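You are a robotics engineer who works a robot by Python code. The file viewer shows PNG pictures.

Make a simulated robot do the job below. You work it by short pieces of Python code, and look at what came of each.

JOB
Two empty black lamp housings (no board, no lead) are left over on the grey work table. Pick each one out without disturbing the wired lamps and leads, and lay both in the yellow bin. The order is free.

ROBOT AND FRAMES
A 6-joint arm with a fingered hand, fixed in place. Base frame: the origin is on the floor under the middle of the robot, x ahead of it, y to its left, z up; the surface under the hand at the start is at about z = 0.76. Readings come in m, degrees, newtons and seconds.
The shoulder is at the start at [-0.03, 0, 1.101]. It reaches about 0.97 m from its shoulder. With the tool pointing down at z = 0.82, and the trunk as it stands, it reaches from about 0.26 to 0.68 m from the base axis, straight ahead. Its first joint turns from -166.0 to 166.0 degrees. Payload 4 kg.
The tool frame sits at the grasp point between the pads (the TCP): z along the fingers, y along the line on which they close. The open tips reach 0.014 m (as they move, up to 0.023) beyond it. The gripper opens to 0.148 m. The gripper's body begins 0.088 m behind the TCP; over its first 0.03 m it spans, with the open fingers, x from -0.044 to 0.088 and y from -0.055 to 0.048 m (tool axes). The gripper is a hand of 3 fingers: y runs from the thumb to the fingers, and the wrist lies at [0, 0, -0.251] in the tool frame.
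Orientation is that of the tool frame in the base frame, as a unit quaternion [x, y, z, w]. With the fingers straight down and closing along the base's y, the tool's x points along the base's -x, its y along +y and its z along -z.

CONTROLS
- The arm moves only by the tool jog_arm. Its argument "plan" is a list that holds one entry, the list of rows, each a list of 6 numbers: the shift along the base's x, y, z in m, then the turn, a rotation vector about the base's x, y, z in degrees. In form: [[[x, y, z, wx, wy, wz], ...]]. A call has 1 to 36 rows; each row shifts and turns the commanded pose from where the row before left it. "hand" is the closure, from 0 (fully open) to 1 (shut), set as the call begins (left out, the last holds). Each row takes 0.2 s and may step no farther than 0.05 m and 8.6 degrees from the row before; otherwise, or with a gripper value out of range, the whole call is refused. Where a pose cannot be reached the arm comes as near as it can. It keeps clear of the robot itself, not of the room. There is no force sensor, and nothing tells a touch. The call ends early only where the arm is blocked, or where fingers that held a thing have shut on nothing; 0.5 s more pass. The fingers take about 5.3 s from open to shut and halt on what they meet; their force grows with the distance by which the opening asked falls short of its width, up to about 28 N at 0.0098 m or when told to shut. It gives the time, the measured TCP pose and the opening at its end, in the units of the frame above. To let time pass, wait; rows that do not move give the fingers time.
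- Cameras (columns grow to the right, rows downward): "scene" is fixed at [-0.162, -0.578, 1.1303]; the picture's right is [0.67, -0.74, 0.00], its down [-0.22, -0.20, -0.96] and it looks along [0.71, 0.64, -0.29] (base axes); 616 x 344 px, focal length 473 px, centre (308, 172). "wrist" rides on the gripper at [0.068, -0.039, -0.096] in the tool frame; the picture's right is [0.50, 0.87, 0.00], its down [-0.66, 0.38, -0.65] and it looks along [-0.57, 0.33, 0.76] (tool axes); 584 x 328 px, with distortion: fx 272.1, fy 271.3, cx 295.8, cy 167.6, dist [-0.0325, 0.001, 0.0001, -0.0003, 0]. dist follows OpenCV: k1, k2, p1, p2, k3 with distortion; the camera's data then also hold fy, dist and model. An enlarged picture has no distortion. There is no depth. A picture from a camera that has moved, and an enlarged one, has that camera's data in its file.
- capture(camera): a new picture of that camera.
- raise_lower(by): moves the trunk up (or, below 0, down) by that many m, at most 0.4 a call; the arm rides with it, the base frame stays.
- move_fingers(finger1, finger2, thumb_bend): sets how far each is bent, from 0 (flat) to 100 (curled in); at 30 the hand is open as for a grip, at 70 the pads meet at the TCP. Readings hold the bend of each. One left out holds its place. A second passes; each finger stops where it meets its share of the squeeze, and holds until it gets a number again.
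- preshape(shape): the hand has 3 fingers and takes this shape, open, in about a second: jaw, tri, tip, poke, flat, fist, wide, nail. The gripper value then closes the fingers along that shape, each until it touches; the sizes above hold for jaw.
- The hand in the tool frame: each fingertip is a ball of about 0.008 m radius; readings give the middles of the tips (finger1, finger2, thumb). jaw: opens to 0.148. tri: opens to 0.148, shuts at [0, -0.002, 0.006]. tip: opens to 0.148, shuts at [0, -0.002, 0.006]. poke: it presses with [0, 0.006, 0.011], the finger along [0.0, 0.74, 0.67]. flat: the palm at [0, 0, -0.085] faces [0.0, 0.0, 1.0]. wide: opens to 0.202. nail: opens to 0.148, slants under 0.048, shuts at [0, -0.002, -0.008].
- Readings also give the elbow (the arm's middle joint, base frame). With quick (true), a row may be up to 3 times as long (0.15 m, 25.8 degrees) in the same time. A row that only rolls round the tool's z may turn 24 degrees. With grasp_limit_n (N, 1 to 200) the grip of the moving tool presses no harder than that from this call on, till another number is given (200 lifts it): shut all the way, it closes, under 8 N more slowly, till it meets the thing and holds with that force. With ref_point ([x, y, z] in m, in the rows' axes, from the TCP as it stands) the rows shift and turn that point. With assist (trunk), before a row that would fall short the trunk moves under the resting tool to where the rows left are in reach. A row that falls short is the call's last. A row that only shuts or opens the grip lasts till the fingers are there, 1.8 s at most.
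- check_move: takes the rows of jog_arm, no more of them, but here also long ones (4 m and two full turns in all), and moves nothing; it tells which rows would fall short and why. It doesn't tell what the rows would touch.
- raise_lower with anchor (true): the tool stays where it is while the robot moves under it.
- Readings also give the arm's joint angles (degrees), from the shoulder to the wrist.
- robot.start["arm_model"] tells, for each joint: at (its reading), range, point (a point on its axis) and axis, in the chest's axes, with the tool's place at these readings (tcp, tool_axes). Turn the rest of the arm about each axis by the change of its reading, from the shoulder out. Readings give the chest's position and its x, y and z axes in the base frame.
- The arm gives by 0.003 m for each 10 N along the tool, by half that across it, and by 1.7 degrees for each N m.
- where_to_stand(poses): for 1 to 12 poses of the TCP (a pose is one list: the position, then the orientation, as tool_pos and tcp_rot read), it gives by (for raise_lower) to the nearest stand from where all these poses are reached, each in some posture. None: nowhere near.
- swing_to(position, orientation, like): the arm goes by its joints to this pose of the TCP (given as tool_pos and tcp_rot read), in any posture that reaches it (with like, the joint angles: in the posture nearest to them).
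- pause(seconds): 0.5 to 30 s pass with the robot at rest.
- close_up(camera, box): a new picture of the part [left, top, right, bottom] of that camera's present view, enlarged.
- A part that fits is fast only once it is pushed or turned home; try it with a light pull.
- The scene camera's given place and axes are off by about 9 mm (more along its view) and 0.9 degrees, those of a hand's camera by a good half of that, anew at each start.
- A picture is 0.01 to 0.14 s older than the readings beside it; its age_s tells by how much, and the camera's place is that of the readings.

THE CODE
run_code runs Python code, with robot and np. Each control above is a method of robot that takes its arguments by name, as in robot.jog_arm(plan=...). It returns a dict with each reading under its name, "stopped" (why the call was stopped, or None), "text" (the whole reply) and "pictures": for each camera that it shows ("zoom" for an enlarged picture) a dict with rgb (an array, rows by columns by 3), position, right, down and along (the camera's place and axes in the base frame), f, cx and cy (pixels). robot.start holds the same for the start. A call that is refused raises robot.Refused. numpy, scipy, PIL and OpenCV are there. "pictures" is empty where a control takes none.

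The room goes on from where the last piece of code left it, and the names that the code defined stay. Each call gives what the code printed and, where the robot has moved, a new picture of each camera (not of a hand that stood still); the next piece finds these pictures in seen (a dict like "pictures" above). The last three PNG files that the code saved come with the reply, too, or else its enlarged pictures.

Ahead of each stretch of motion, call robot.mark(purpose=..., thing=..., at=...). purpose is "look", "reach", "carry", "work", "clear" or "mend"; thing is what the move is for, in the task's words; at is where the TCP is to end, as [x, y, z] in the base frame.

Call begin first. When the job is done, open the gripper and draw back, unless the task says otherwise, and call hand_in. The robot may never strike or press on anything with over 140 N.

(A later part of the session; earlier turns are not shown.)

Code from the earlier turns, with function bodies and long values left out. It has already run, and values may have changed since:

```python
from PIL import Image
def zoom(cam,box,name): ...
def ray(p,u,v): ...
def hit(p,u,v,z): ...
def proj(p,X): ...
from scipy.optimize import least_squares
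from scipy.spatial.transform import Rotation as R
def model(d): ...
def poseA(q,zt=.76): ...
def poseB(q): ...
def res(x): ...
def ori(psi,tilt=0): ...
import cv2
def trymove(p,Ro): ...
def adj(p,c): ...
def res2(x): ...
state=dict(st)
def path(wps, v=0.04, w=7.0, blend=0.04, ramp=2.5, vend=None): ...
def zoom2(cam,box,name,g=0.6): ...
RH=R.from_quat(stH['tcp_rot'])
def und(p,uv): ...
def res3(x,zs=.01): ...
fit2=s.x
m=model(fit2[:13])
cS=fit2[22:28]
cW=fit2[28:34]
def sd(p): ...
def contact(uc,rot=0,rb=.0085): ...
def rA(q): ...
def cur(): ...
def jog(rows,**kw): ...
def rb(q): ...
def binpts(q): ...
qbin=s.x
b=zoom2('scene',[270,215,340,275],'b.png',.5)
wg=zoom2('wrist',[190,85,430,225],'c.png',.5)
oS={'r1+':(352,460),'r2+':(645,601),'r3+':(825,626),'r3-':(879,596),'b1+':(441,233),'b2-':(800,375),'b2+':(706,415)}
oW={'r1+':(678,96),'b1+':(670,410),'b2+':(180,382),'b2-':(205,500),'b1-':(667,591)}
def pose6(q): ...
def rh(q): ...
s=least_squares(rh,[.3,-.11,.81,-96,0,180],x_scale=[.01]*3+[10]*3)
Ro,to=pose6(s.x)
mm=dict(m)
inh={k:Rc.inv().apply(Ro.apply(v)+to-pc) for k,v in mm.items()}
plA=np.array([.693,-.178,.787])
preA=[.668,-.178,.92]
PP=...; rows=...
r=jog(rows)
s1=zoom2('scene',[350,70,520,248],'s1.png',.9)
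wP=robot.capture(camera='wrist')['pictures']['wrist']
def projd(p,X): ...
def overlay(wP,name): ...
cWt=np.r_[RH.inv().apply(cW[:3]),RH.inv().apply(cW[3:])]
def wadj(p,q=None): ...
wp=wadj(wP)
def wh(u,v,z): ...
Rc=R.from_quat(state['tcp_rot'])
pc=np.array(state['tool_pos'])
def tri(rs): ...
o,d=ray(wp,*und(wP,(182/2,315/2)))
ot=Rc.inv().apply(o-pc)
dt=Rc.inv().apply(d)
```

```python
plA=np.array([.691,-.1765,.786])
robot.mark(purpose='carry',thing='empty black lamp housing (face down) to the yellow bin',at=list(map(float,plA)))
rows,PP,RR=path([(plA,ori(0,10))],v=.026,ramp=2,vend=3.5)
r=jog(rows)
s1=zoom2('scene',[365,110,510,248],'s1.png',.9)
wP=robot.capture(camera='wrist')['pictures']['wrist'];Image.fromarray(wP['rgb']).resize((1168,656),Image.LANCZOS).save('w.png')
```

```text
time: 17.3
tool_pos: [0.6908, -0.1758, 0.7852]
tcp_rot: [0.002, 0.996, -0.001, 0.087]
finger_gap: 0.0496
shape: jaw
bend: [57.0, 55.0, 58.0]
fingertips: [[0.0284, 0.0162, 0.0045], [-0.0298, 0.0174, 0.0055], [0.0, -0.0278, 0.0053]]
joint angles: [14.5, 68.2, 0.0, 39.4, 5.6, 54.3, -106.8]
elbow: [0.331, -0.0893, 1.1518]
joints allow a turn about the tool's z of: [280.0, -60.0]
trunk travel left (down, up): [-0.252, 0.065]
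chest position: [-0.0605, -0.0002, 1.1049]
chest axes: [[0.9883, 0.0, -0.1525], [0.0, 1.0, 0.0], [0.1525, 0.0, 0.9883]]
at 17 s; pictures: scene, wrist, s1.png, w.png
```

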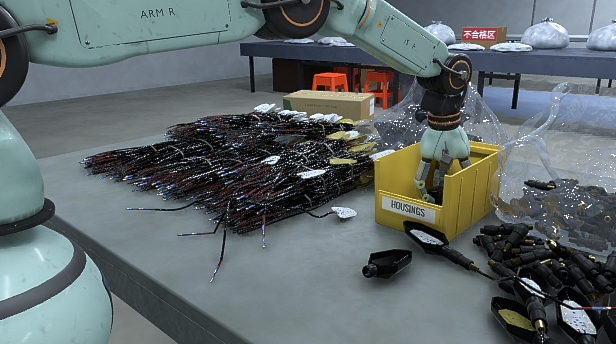

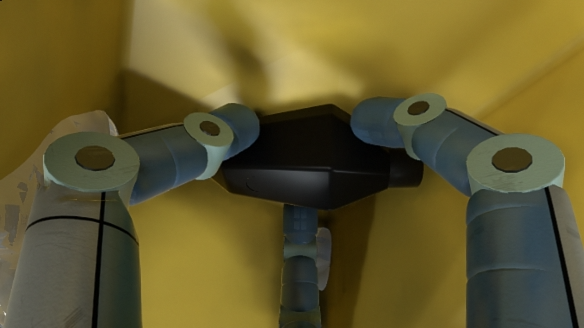

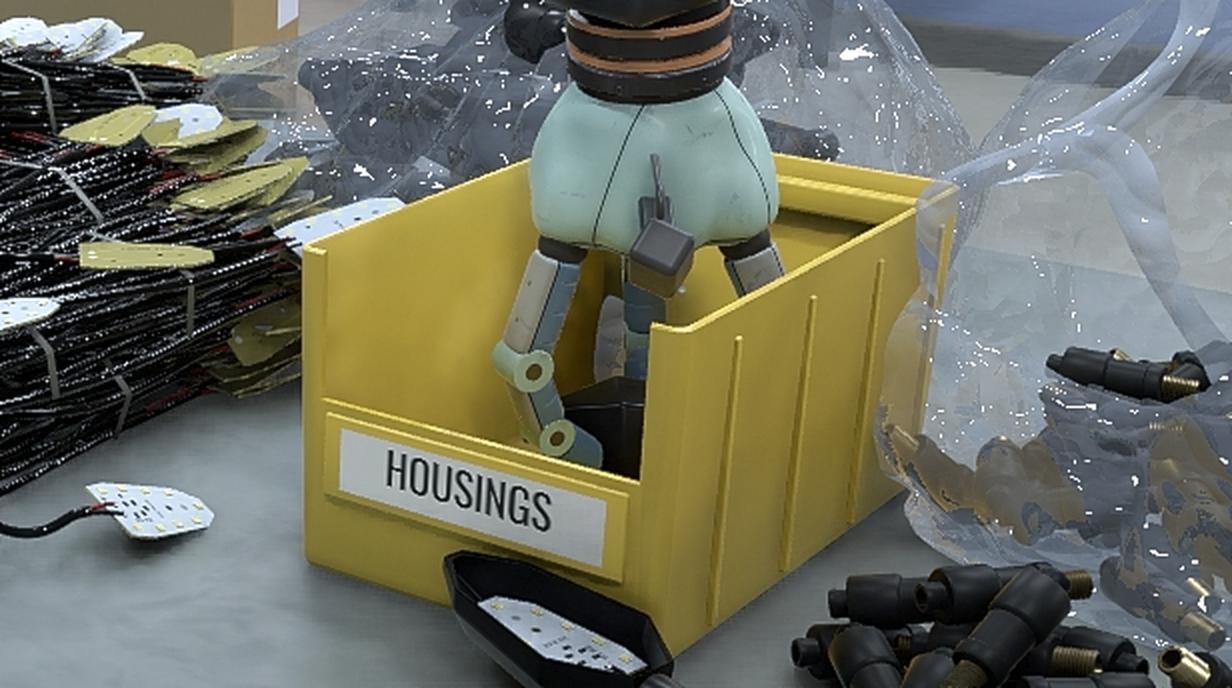

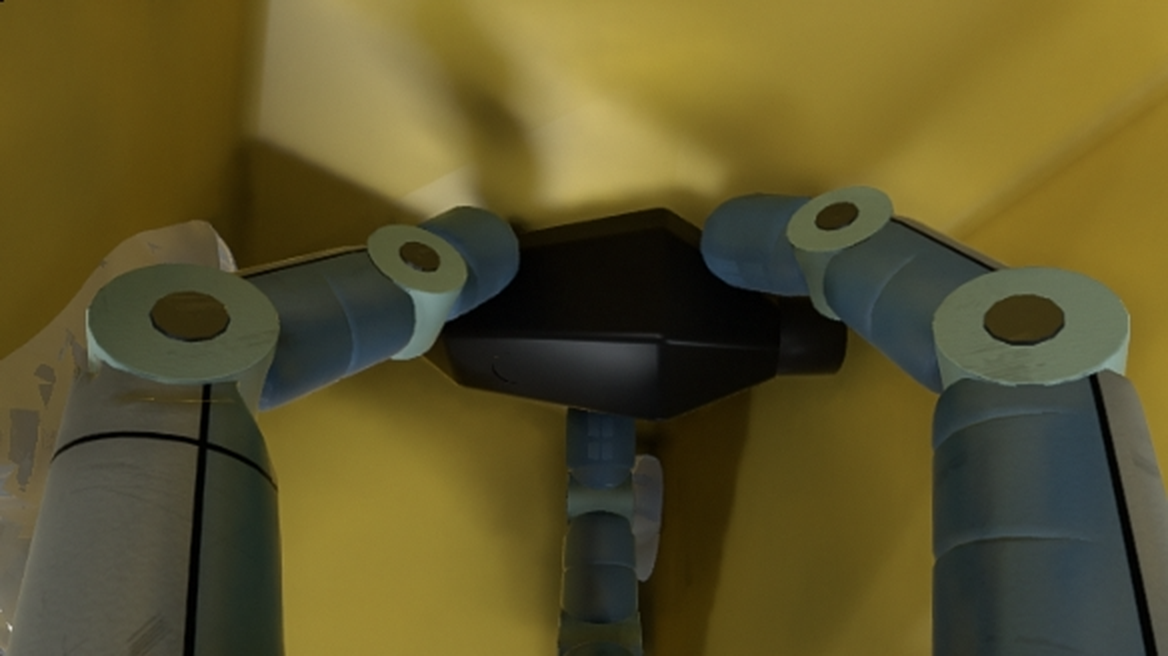

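```python
robot.mark(purpose='clear',thing='empty black lamp housing in the yellow bin',at=[.668,-.177,.93])
r=jog([[0]*6],hand=0.51)
s1=zoom2('scene',[365,110,510,248],'s1.png',.9)
zb3=zoom2('scene',[358,235,418,290],'zb3.png',.55)
```

```text
time: 18.4
tool_pos: [0.6908, -0.1754, 0.7855]
tcp_rot: [0.002, 0.996, -0.001, 0.088]
finger_gap: 0.0719
shape: jaw
bend: [51.0, 51.0, 50.0]
fingertips: [[0.0381, 0.0225, 0.0063], [-0.0381, 0.0219, 0.0058], [-0.0005, -0.0446, 0.0059]]
joint angles: [14.4, 68.1, 0.0, 39.6, 5.6, 54.1, -106.7]
elbow: [0.3319, -0.0902, 1.151]
joints allow a turn about the tool's z of: [280.0, -60.0]
trunk travel left (down, up): [-0.252, 0.065]
chest position: [-0.0605, -0.0002, 1.1049]
chest axes: [[0.9883, 0.0, -0.1525], [0.0, 1.0, 0.0], [0.1525, 0.0, 0.9883]]
at 18 s; pictures: scene, wrist, s1.png, zb3.png
```

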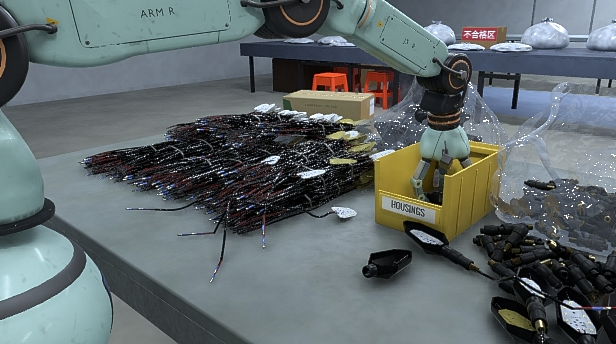

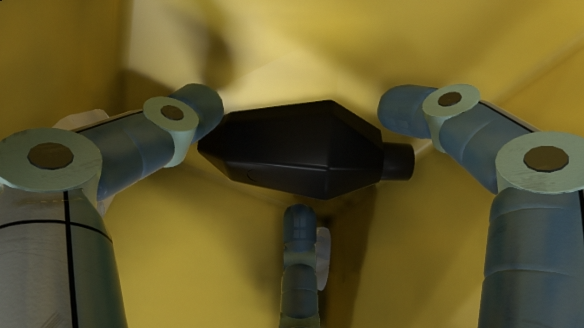

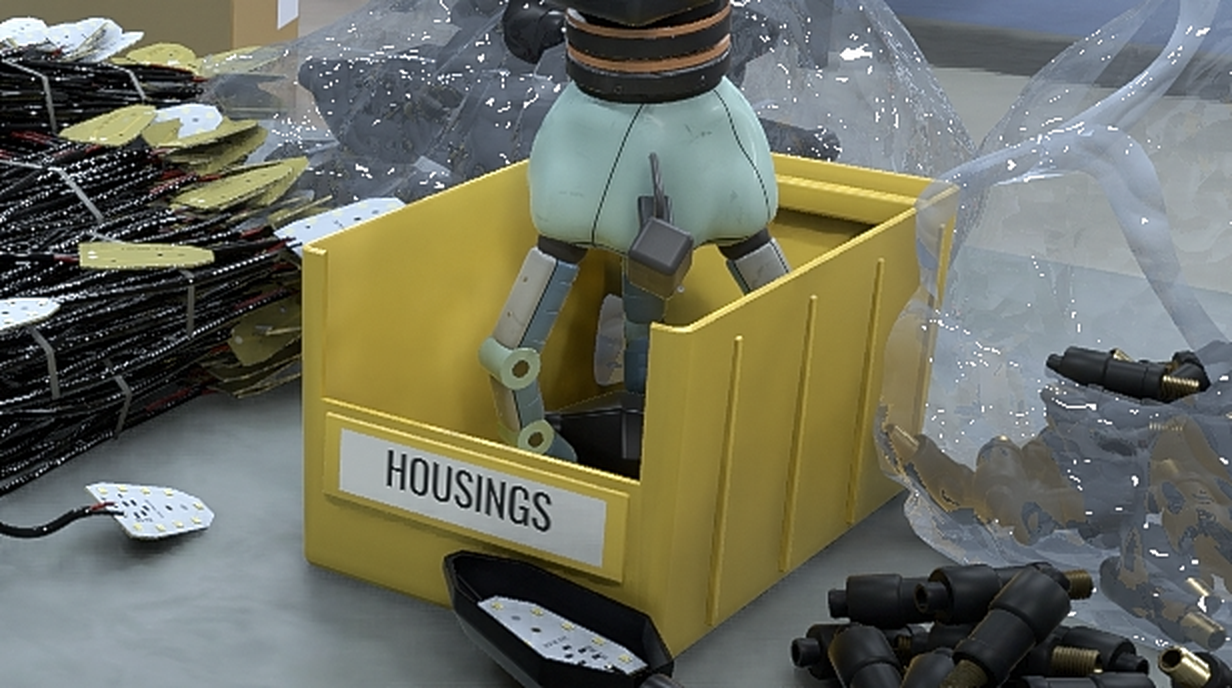

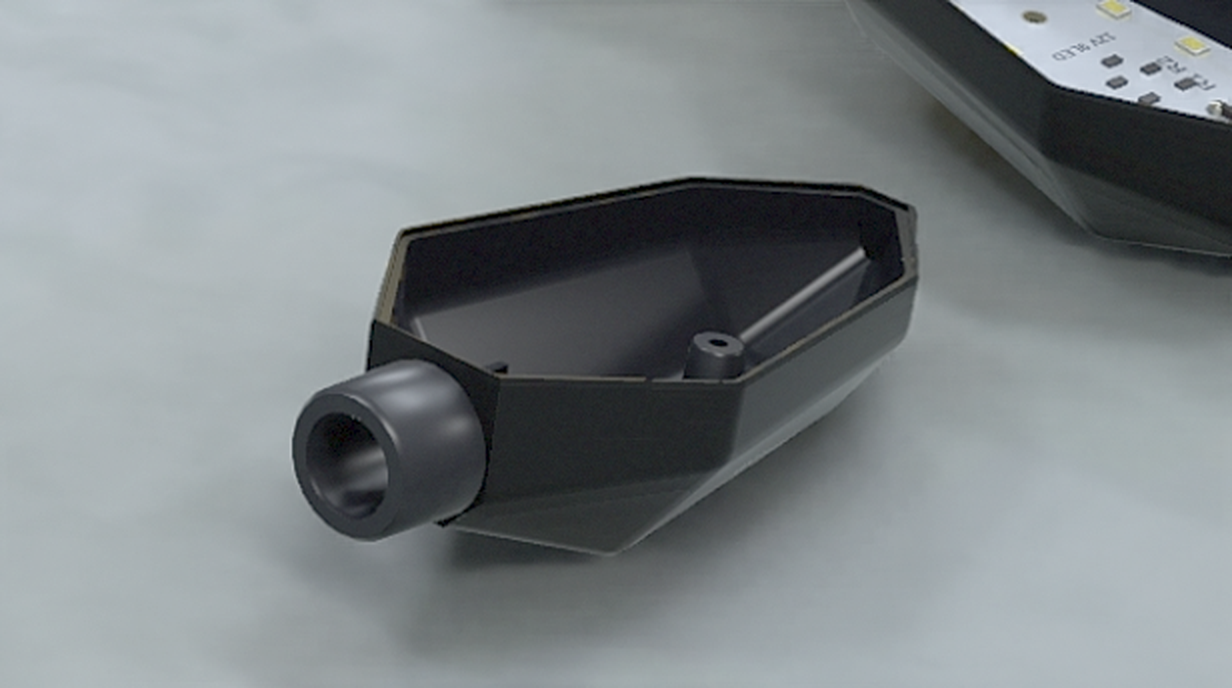

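```python
Rb,tb=poseB(fit2[16:22]);gB=Rb.apply([.040,.006,-.007])+tb;gB[2]=.779;psiB=-6.;print(gB)
robot.mark(purpose='clear',thing='empty black lamp housing in the yellow bin',at=[.635,-.177,.93])
rows,PP,RR=path([([.675,-.177,.875],ori(0,10)),([.635,-.177,.93],ori(0,8))],v=.036,blend=.03,ramp=2.5,vend=1.2)
r=jog(rows)
wOut=r['pictures'].get('wrist');qOut=list(r['tcp_rot'])
robot.mark(purpose='reach',thing='second empty black lamp housing (face up)',at=list(map(float,gB)))
rows,PP,RR=path([([.45,-.205,.935],ori(-4,2)),([gB[0],gB[1],.885],ori(psiB)),([gB[0],gB[1],.828],ori(psiB))],v=.044,blend=.035,ramp=1.4,vend=3)
r=jog(rows,hand=.38)
s1=zoom2('scene',[335,190,455,290],'s1.png',.7)
wP=robot.capture(camera='wrist')['pictures']['wrist'];im=np.array(Image.fromarray(wP['rgb']).resize((1168,656),Image.LANCZOS))
for k in m:
    if k[0]=='r':
        uv,a_=projd(wadj(wP),Rb.apply(m[k])+tb);cv2.circle(im,(int(uv[0]*2),int(uv[1]*2)),3,(255,0,0),-1)
Image.fromarray(im).save('w.png')
```

```text
[ 0.3998 -0.2298  0.779 ]
time: 20.2
tool_pos: [0.6342, -0.1754, 0.9297]
tcp_rot: [0.003, 0.997, -0.002, 0.071]
finger_gap: 0.0722
shape: jaw
bend: [51.0, 51.0, 50.0]
fingertips: [[0.0381, 0.0225, 0.0063], [-0.0381, 0.0219, 0.0058], [-0.0005, -0.0446, 0.0059]]
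joint angles: [16.1, 45.2, 0.0, 61.8, 5.4, 56.7, -108.1]
elbow: [0.2837, -0.0819, 1.2941]
joints allow a turn about the tool's z of: [280.0, -60.0]
trunk travel left (down, up): [-0.252, 0.065]
chest position: [-0.0604, -0.0002, 1.1049]
chest axes: [[0.9883, 0.0, -0.1526], [0.0, 1.0, 0.0], [0.1526, 0.0, 0.9883]]
time: 22.3
tool_pos: [0.3989, -0.2284, 0.8272]
tcp_rot: [0.054, 0.999, 0.002, -0.001]
finger_gap: 0.0906
shape: jaw
bend: [45.0, 46.0, 45.0]
fingertips: [[0.0461, 0.0274, 0.0066], [-0.046, 0.0267, 0.0056], [-0.0009, -0.0544, 0.0058]]
joint angles: [28.2, 33.9, 0.0, 107.4, 8.2, 31.4, -118.9]
elbow: [0.2215, -0.1096, 1.358]
joints allow a turn about the tool's z of: [290.0, -50.0]
trunk travel left (down, up): [-0.252, 0.065]
chest position: [-0.0605, -0.0002, 1.1049]
chest axes: [[0.9883, 0.0, -0.1525], [0.0, 1.0, 0.0], [0.1525, 0.0, 0.9883]]
at 22 s; pictures: scene, wrist, s1.png, w.png
```

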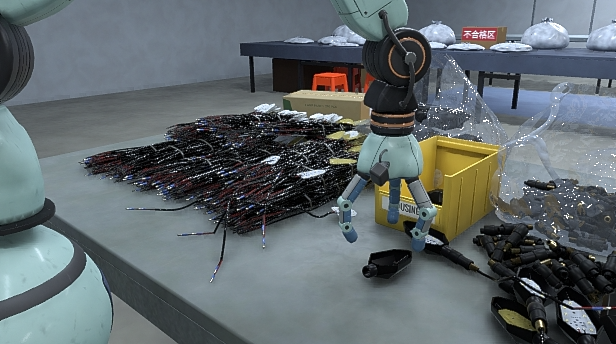

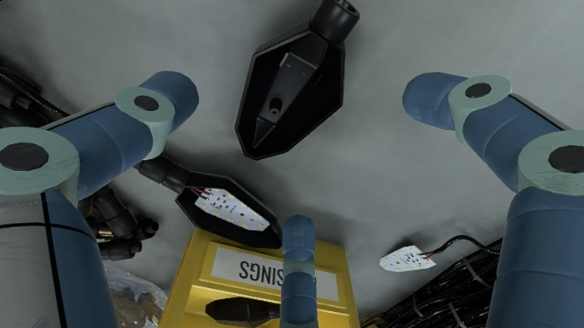

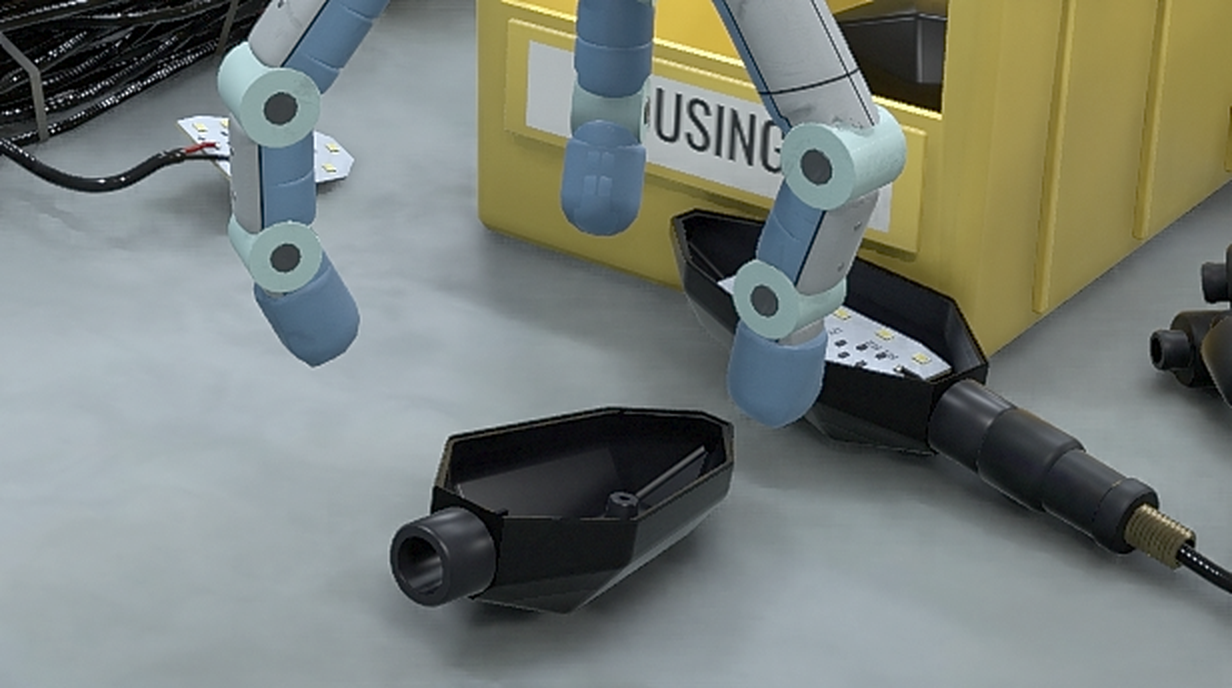

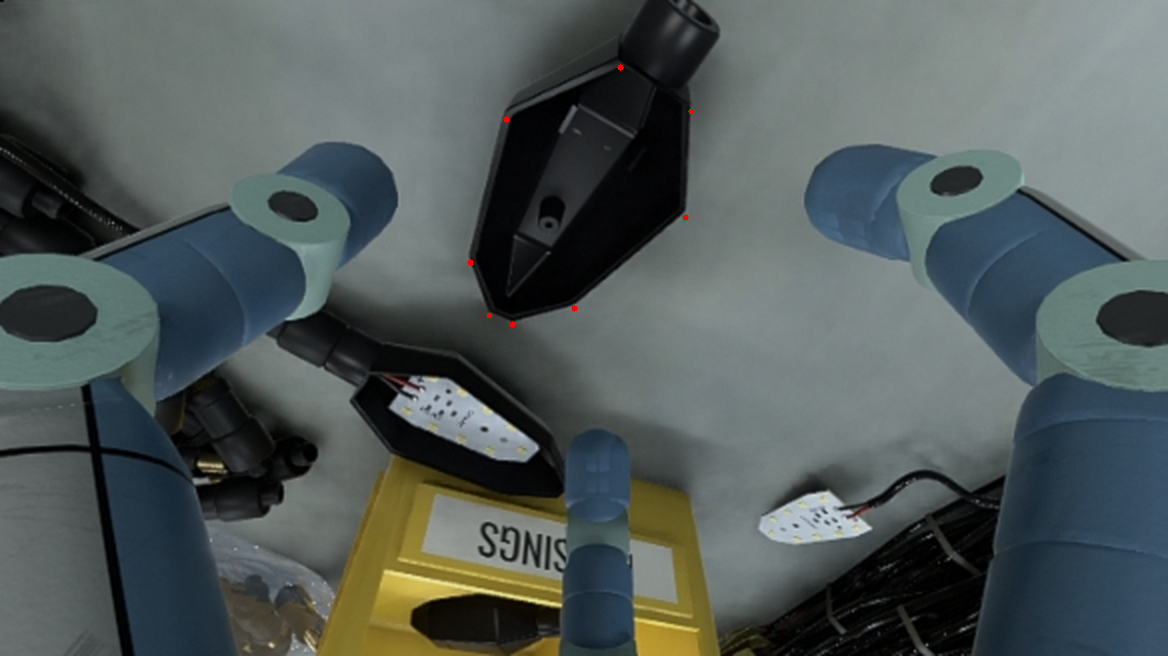

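```python
wp=wadj(wP);print('wired lamp near rim',wh(458,356,.787),wh(548,436,.781),wh(385,343,.79))
gB=np.array([.3992,-.2305,.779])
robot.mark(purpose='reach',thing='second empty black lamp housing (face up)',at=list(map(float,gB)))
rows,PP,RR=path([(gB,ori(psiB))],v=.02,ramp=2,vend=2.5)
r=jog(rows)
s1=zoom2('scene',[335,205,455,300],'s1.png',.7)
```

```text
wired lamp near rim [ 0.4594 -0.25    0.787 ] [ 0.4934 -0.2063  0.781 ] [ 0.4601 -0.2722  0.79  ]
time: 23.7
tool_pos: [0.399, -0.2308, 0.7793]
tcp_rot: [0.054, 0.999, 0.001, -0.001]
finger_gap: 0.0906
shape: jaw
bend: [45.0, 46.0, 45.0]
fingertips: [[0.0461, 0.0274, 0.0066], [-0.046, 0.0267, 0.0056], [-0.0009, -0.0544, 0.0058]]
joint angles: [27.9, 40.0, 0.0, 106.4, 9.6, 26.2, -120.2]
elbow: [0.2457, -0.1259, 1.3237]
joints allow a turn about the tool's z of: [290.0, -50.0]
trunk travel left (down, up): [-0.252, 0.065]
chest position: [-0.0605, -0.0002, 1.1049]
chest axes: [[0.9883, 0.0, -0.1525], [0.0, 1.0, 0.0], [0.1525, 0.0, 0.9883]]
at 24 s; pictures: scene, wrist, s1.png
```

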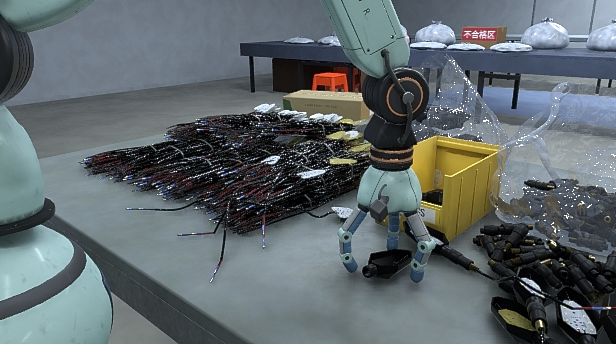

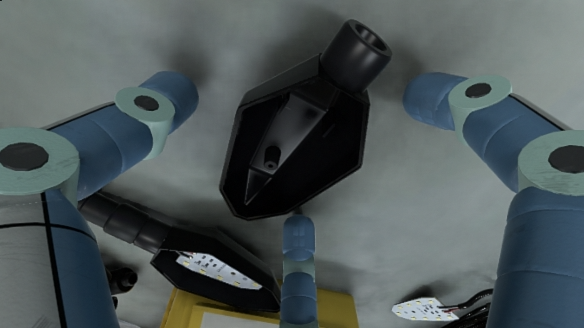

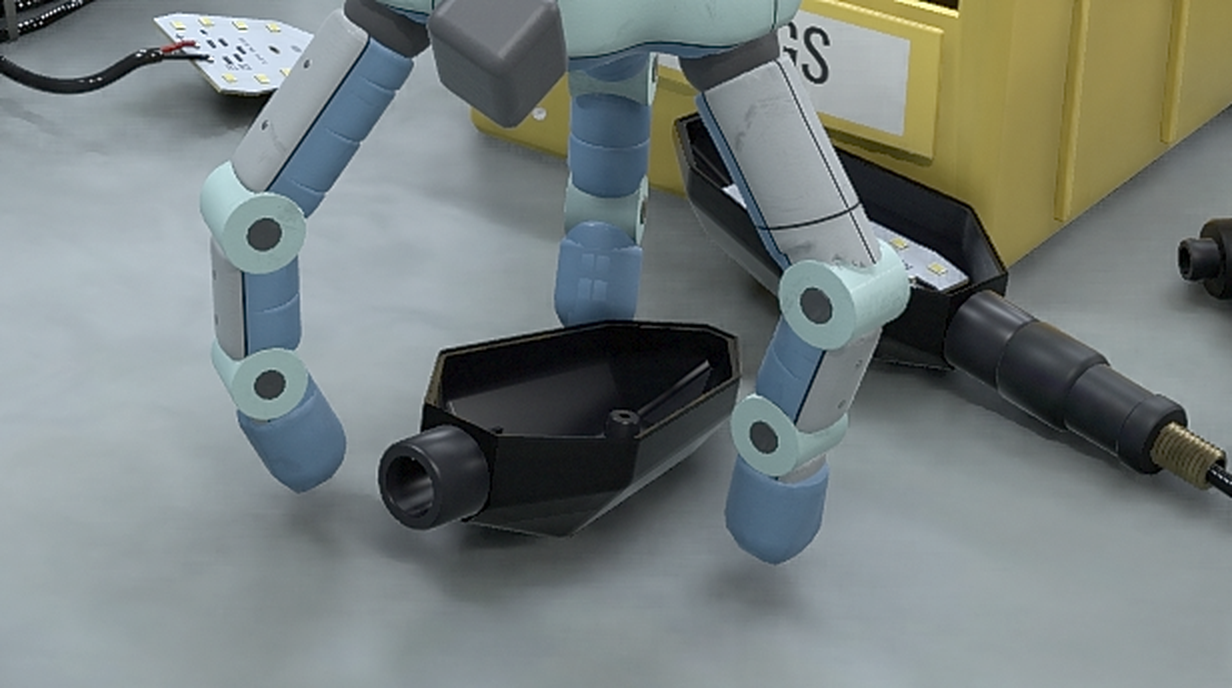

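```python
r=jog([[0]*6],hand=1.0,grasp_limit_n=10)
s1=zoom2('scene',[335,205,455,300],'s1.png',.7)
if wOut is not None: Image.fromarray(wOut['rgb']).resize((1168,656),Image.LANCZOS).save('wout.png')
```

```text
time: 26.0
tool_pos: [0.3989, -0.2308, 0.7794]
tcp_rot: [0.054, 0.999, 0.001, 0.0]
finger_gap: 0.0383
shape: jaw
bend: [66.0, 67.0, 61.0]
fingertips: [[0.0159, 0.0091, 0.0011], [-0.0151, 0.0094, 0.0007], [0.0, -0.0202, 0.0019]]
joint angles: [27.9, 40.0, 0.0, 106.4, 9.6, 26.2, -120.2]
elbow: [0.2457, -0.1259, 1.3237]
joints allow a turn about the tool's z of: [290.0, -50.0]
trunk travel left (down, up): [-0.252, 0.065]
chest position: [-0.0605, -0.0002, 1.1049]
chest axes: [[0.9883, 0.0, -0.1525], [0.0, 1.0, 0.0], [0.1525, 0.0, 0.9883]]
at 26 s; pictures: scene, wrist, s1.png
```

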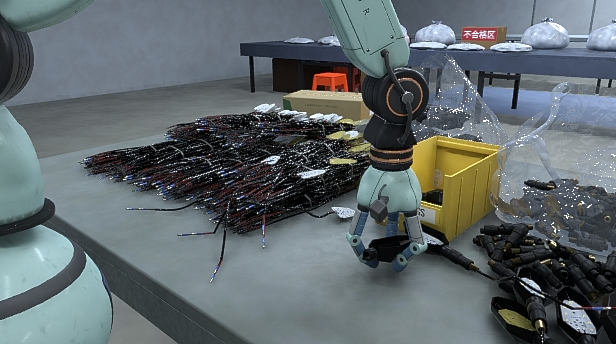

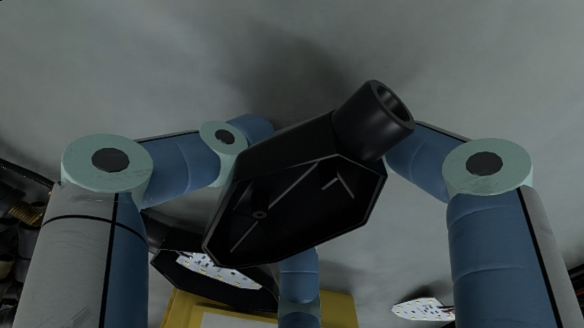

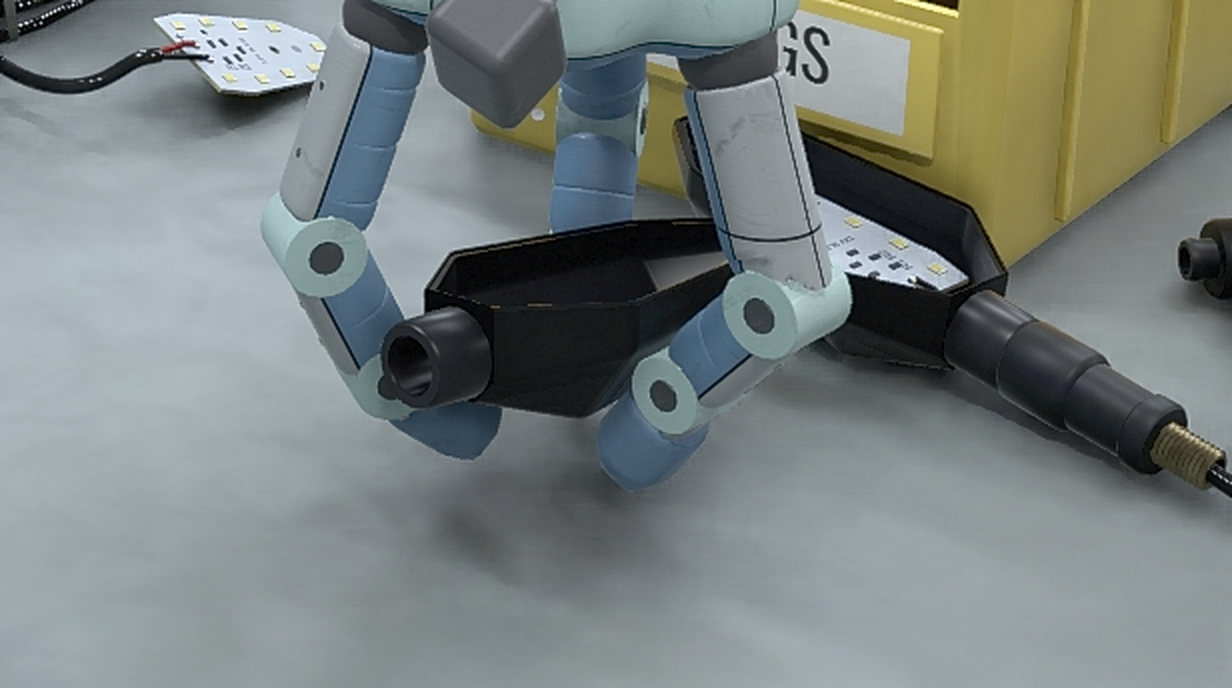

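```python
import time
b=zoom2('scene',[345,215,435,280],'b.png',.5)
time.sleep(.4)
rr=robot.capture(camera='wrist');print(rr['text'])
wg=zoom2('wrist',[150,70,450,280],'c.png',.5)
```

```text
taken
at 26 s; pictures: b.png, c.png
```

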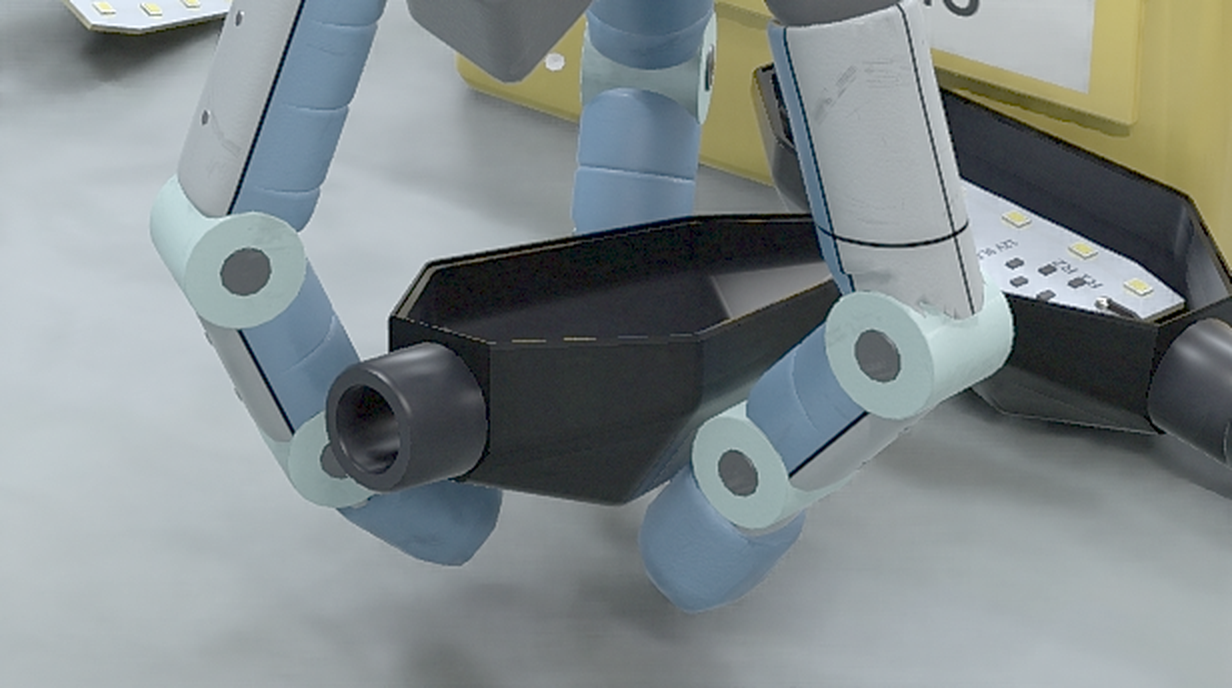

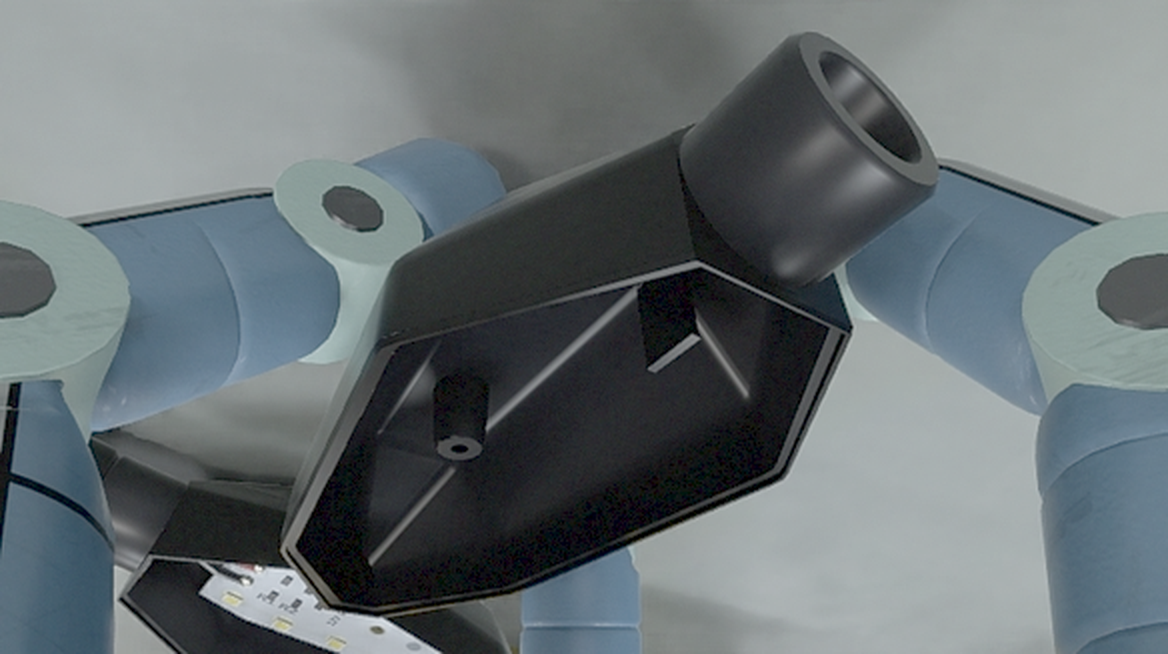

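```python
oS={'r0-':(489,341),'r0+':(391,317),'r1+':(430,262),'r2+':(696,214),'r1-':(702,338),'b1-':(622,505)}
oW={'r0-':(697,261),'r0+':(852,330),'r1+':(786,482),'r2+':(520,594),'r3+':(380,615),'r3-':(330,607),'r2-':(280,551),'r1-':(378,340)}
def rh(q):
    Ra,ta=pose6(q)
    return np.concatenate([proj(adj(b,cS),Ra.apply(m[k])+ta)-np.array(v)/2 for k,v in oS.items()]+[(proj(wadj(wg),Ra.apply(m[k])+ta)-np.array(v)/2)/3 for k,v in oW.items()])
s=least_squares(rh,[.36,-.23,.81,-10,0,0],x_scale=[.01]*3+[10]*3);print(s.x,np.abs(s.fun).max())
Ro,to=pose6(s.x);pc=np.array(state['tool_pos']);P=np.array([Ro.apply(v)+to-pc for v in mm.values()]);print(P.min(0),P.max(0),'com',Ro.apply([.033,0,-.013])+to-pc)
plB=np.array([.609,-.177,.780])
robot.mark(purpose='carry',thing='second empty black lamp housing to the yellow bin',at=list(map(float,plB)))
p0,_=cur()
rows,PP,RR=path([([p0[0],p0[1],.85],ori(psiB)),([.46,-.195,.925],ori(-3)),([.58,-.177,.925],ori(0)),([plB[0],plB[1],.905],ori(0))],v=.034,blend=.035,ramp=3,vend=2.5)
print(PP)
r=jog(rows)
s1=zoom2('scene',[350,70,520,248],'s1.png',.9)
wP=robot.capture(camera='wrist')['pictures']['wrist'];Image.fromarray(wP['rgb']).resize((1168,656),Image.LANCZOS).save('w.png')
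```

```text
[  0.3641  -0.2279   0.814  -10.9615   6.2944  -8.7768] 3.1061213621801094
[-0.0515 -0.027   0.004 ] [0.0505 0.0233 0.0361] com [-0.0044 -0.005   0.0183]
[[ 0.3992 -0.2305  0.779 ]
 [ 0.3992 -0.2305  0.7877]
 [ 0.3992 -0.2305  0.8072]
 [ 0.4015 -0.2291  0.8374]
 [ 0.4135 -0.2221  0.8667]
 [ 0.4323 -0.2112  0.8909]
 [ 0.4535 -0.2002  0.9129]
 [ 0.4826 -0.1919  0.9242]
 [ 0.5147 -0.1868  0.925 ]
 [ 0.5469 -0.182   0.925 ]
 [ 0.5788 -0.1783  0.92  ]
 [ 0.6002 -0.1771  0.9106]
 [ 0.609  -0.177   0.905 ]]
time: 28.9
tool_pos: [0.6083, -0.1766, 0.9039]
tcp_rot: [0.003, 1.0, 0.001, 0.0]
finger_gap: 0.0113
shape: jaw
bend: [71.0, 71.0, 68.0]
fingertips: [[0.0055, 0.0034, 0.002], [-0.0054, 0.0041, 0.0025], [-0.0001, -0.0075, 0.0027]]
joint angles: [15.9, 49.0, 0.0, 58.3, 2.6, 64.3, -106.6]
elbow: [0.2959, -0.0856, 1.2694]
joints allow a turn about the tool's z of: [280.0, -60.0]
trunk travel left (down, up): [-0.252, 0.065]
chest position: [-0.0605, -0.0002, 1.1049]
chest axes: [[0.9883, 0.0, -0.1525], [0.0, 1.0, 0.0], [0.1525, 0.0, 0.9883]]
at 29 s; pictures: scene, wrist, s1.png, w.png
```

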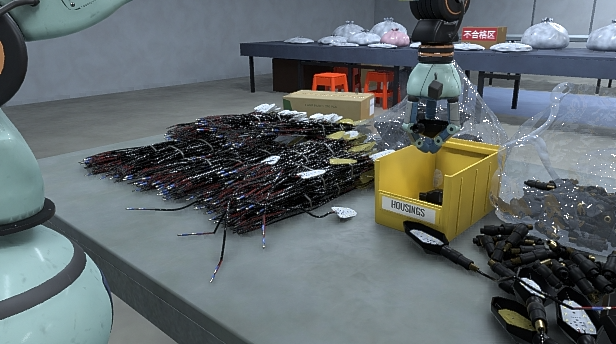

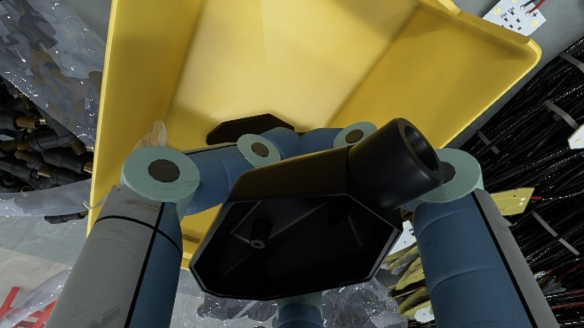

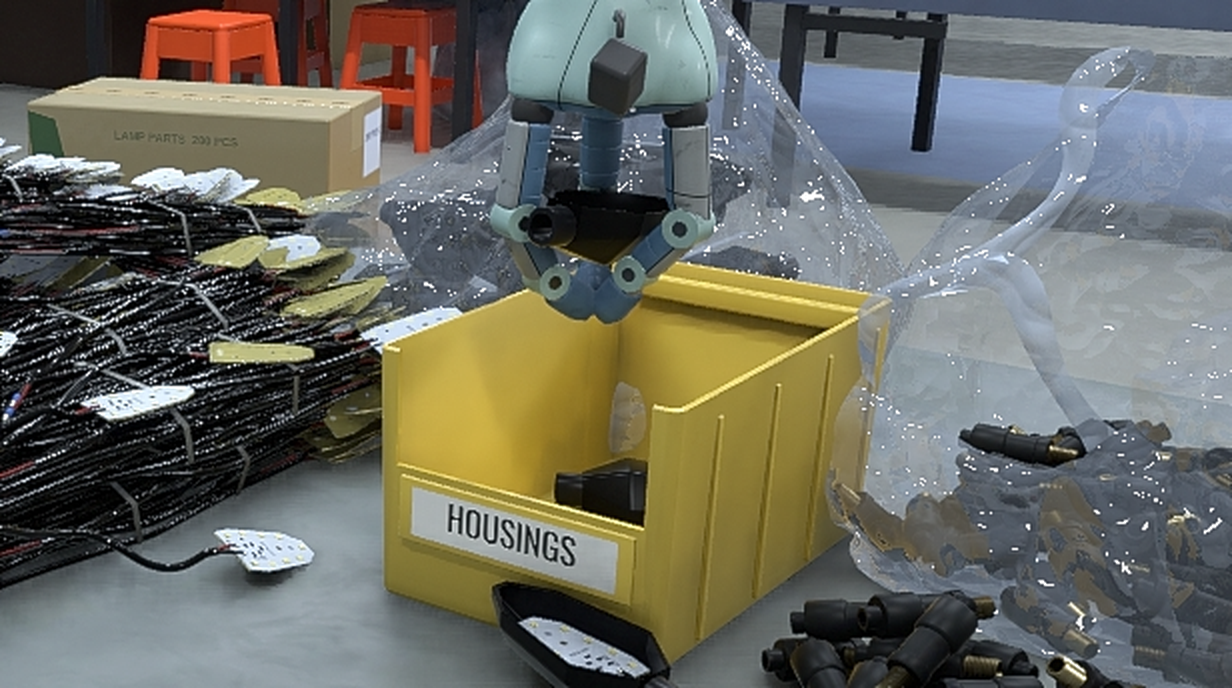

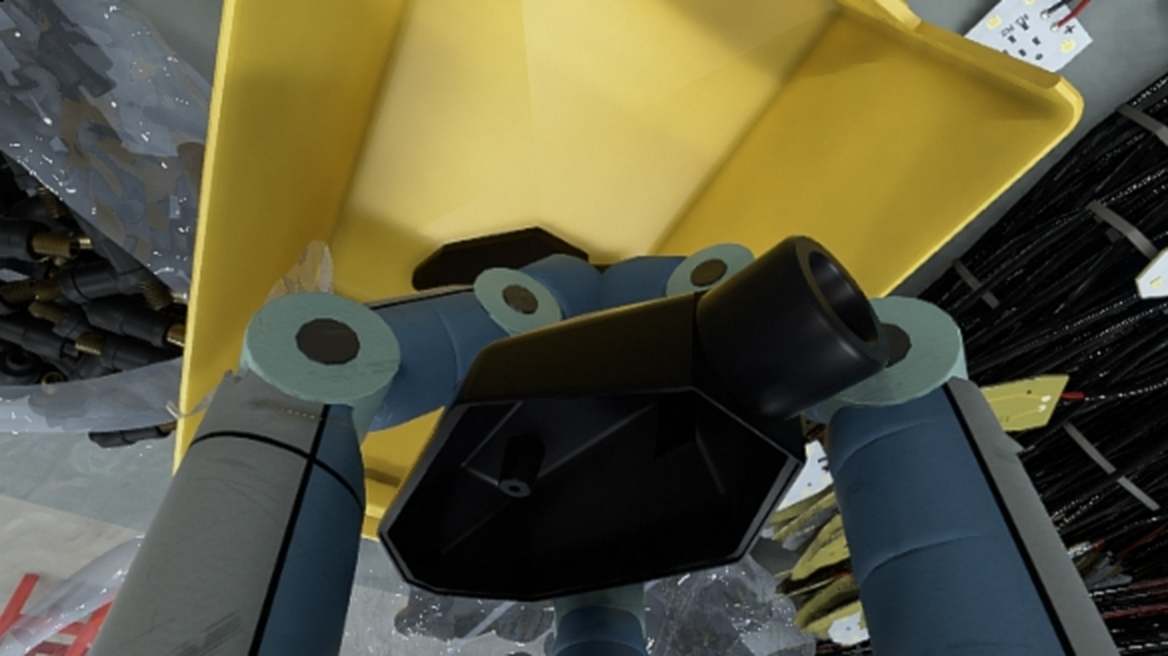

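```python
wp=wadj(wP);print('FL top',wh(1083,95,.884),'lip',wh(850,0,.828),'A',wh(537,227,.765),wh(445,245,.765),wh(413,272,.765))
rows,PP,RR=path([(plB,ori(0))],v=.026,ramp=2,vend=3.5)
r=jog(rows)
s1=zoom2('scene',[365,110,510,248],'s1.png',.9)
```

```text
FL top [ 0.5261 -0.1187  0.884 ] lip [ 0.5344 -0.1446  0.828 ] A [ 0.6707 -0.1729  0.765 ] [ 0.7015 -0.2069  0.765 ] [ 0.7245 -0.2154  0.765 ]
time: 30.7
tool_pos: [0.6091, -0.1761, 0.7793]
tcp_rot: [0.003, 1.0, 0.001, 0.0]
finger_gap: 0.0112
shape: jaw
bend: [71.0, 71.0, 68.0]
fingertips: [[0.0055, 0.0034, 0.002], [-0.0054, 0.0041, 0.0025], [-0.0001, -0.0075, 0.0027]]
joint angles: [15.4, 59.9, 0.0, 57.7, 2.9, 53.9, -106.6]
elbow: [0.3212, -0.089, 1.203]
joints allow a turn about the tool's z of: [280.0, -60.0]
trunk travel left (down, up): [-0.252, 0.065]
chest position: [-0.0604, -0.0002, 1.1049]
chest axes: [[0.9883, 0.0, -0.1526], [0.0, 1.0, 0.0], [0.1526, 0.0, 0.9883]]
at 31 s; pictures: scene, wrist, s1.png
```

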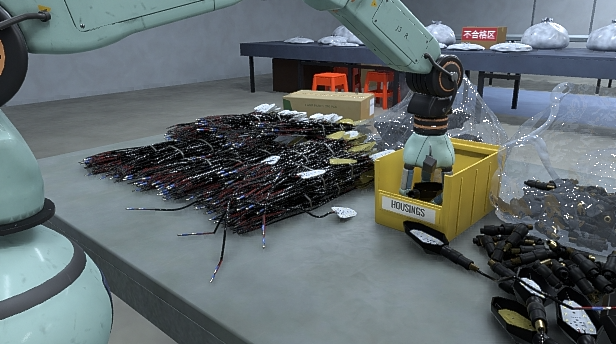

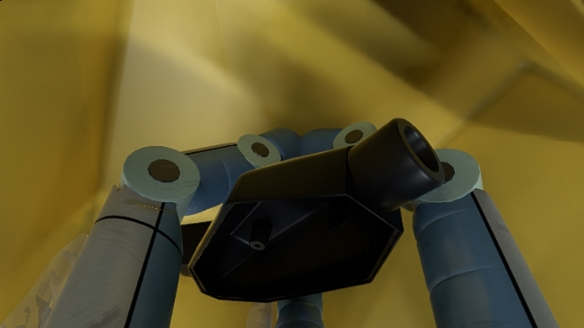

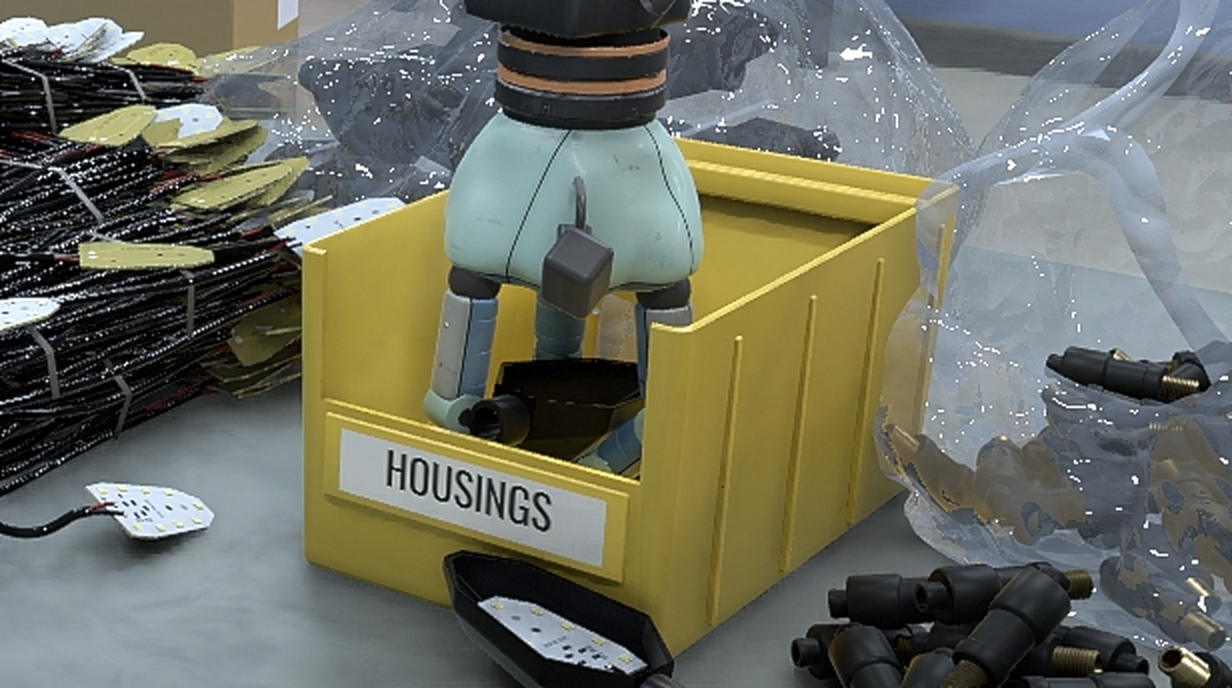

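```python
robot.mark(purpose='clear',thing='second empty black lamp housing in the yellow bin',at=[.59,-.177,.97])
r=jog([[0]*6]*2,hand=0.47)
s1=zoom2('scene',[365,110,510,248],'s1.png',.9)
wP=robot.capture(camera='wrist')['pictures']['wrist'];Image.fromarray(((wP['rgb']/255)**.65*255).astype('uint8')).resize((1168,656),Image.LANCZOS).save('w.png')
```

```text
time: 32.1
tool_pos: [0.6089, -0.1761, 0.7797]
tcp_rot: [0.003, 1.0, 0.001, 0.001]
finger_gap: 0.0779
shape: jaw
bend: [49.0, 49.0, 49.0]
fingertips: [[0.0392, 0.0231, 0.0058], [-0.0413, 0.0238, 0.0061], [-0.0004, -0.0473, 0.006]]
joint angles: [15.4, 59.8, 0.0, 57.8, 2.9, 53.9, -106.6]
elbow: [0.3204, -0.089, 1.2043]
joints allow a turn about the tool's z of: [280.0, -60.0]
trunk travel left (down, up): [-0.252, 0.065]
chest position: [-0.0605, -0.0002, 1.1049]
chest axes: [[0.9883, 0.0, -0.1525], [0.0, 1.0, 0.0], [0.1525, 0.0, 0.9883]]
at 32 s; pictures: scene, wrist, s1.png, w.png
```

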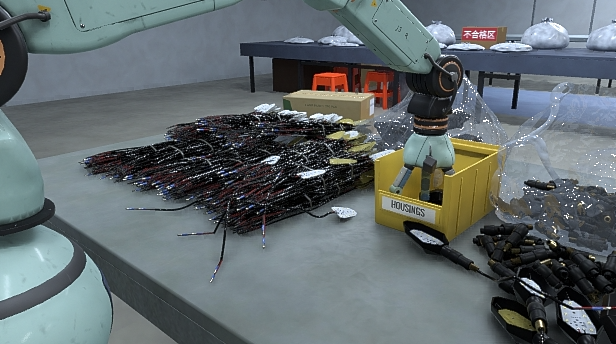

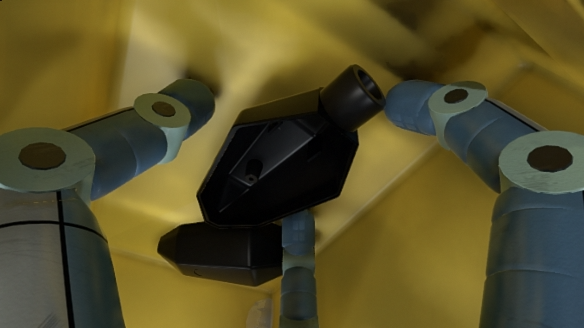

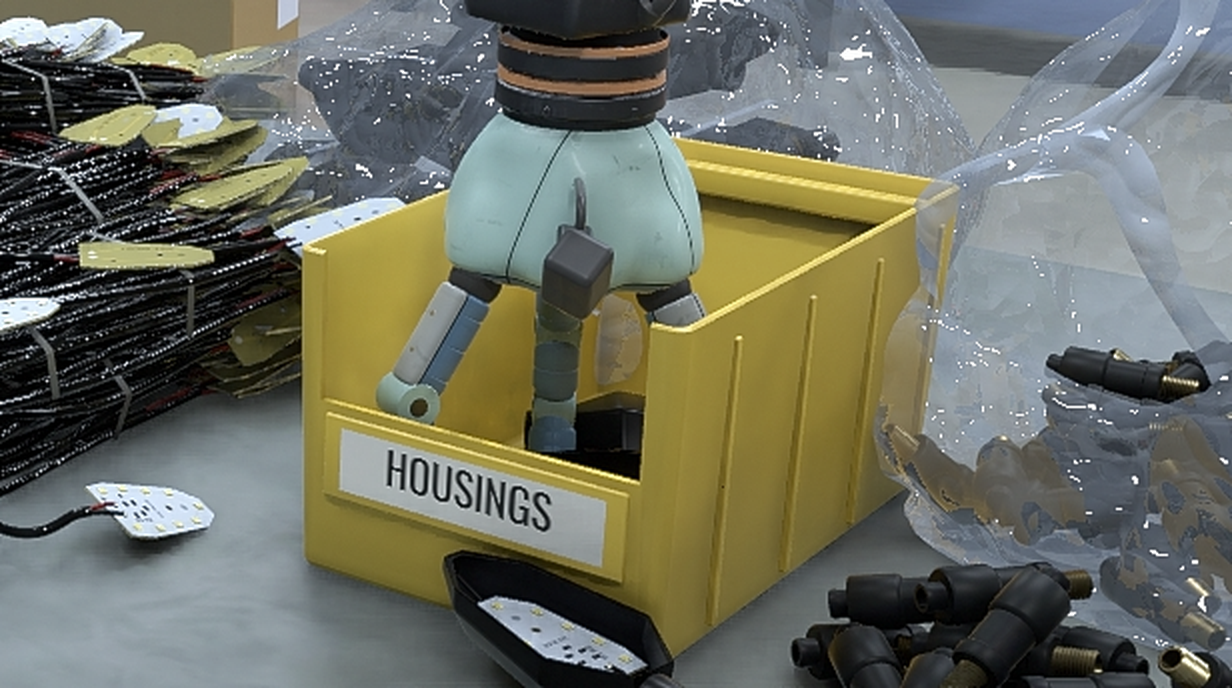

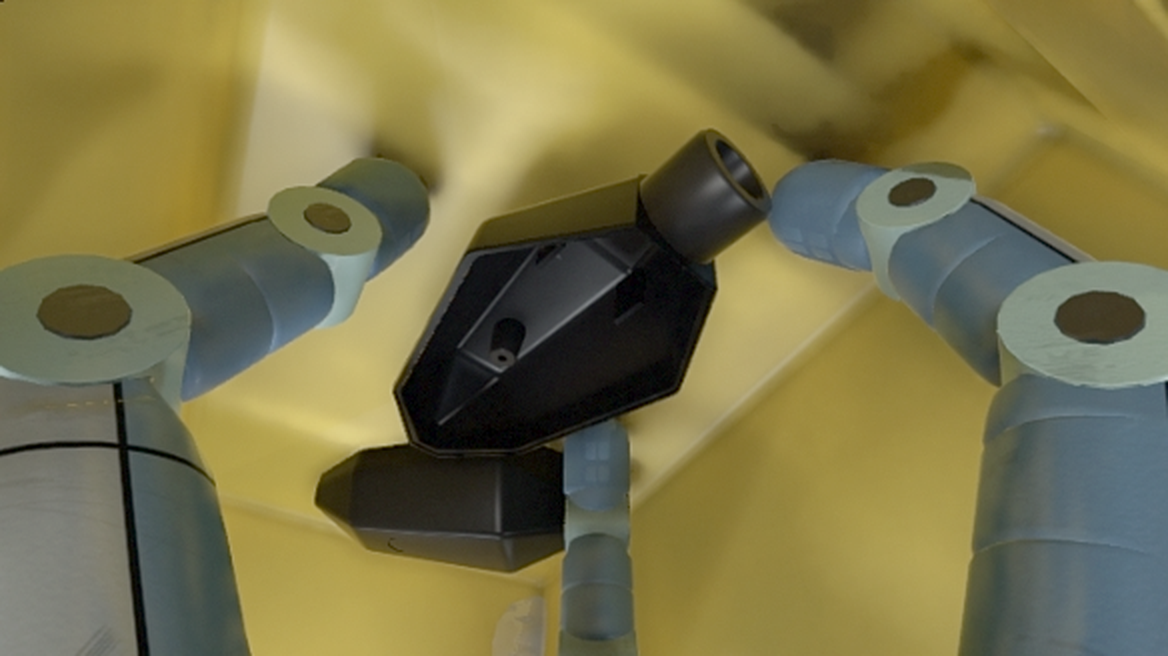

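```python
oW={'r0-':(637,222),'r0+':(718,287),'r1+':(680,391),'r2+':(518,454),'r3+':(435,457),'r3-':(411,444),'r2-':(393,392),'r1-':(466,251)}
wp=wadj(wP)
def rh(q):
    Ra,ta=pose6(q)
    return np.concatenate([projd(wp,Ra.apply(m[k])+ta)[0]-np.array(v)/2 for k,v in oW.items()])
s=least_squares(rh,[.58,-.17,.795,-20,7,0],x_scale=[.01]*3+[10]*3);print(s.x,np.abs(s.fun).max())
Ro,to=pose6(s.x);Rc=R.from_quat(state['tcp_rot']);pc=np.array(state['tool_pos'])
for f in state['fingertips']:
    L=Ro.inv().apply(Rc.apply(f)+pc-to);print(L,'gap to body',sd(L[:2])-.009,'to neck',abs(L[1])-.018 if L[0]<0 else None)
```

```text
[  0.5786  -0.1798   0.7924 -11.086    6.7251   0.2286] 1.2896575988200993
[-0.0116  0.0248 -0.0202] gap to body 0.01031147133933485 to neck 0.006788816395060567
[ 0.0669  0.0405 -0.0111] gap to body 0.013472978479978701 to neck None
[ 0.0401 -0.037  -0.0141] gap to body 0.00522674632038515 to neck None
at 32 s; pictures: none, as the robot has not moved
```

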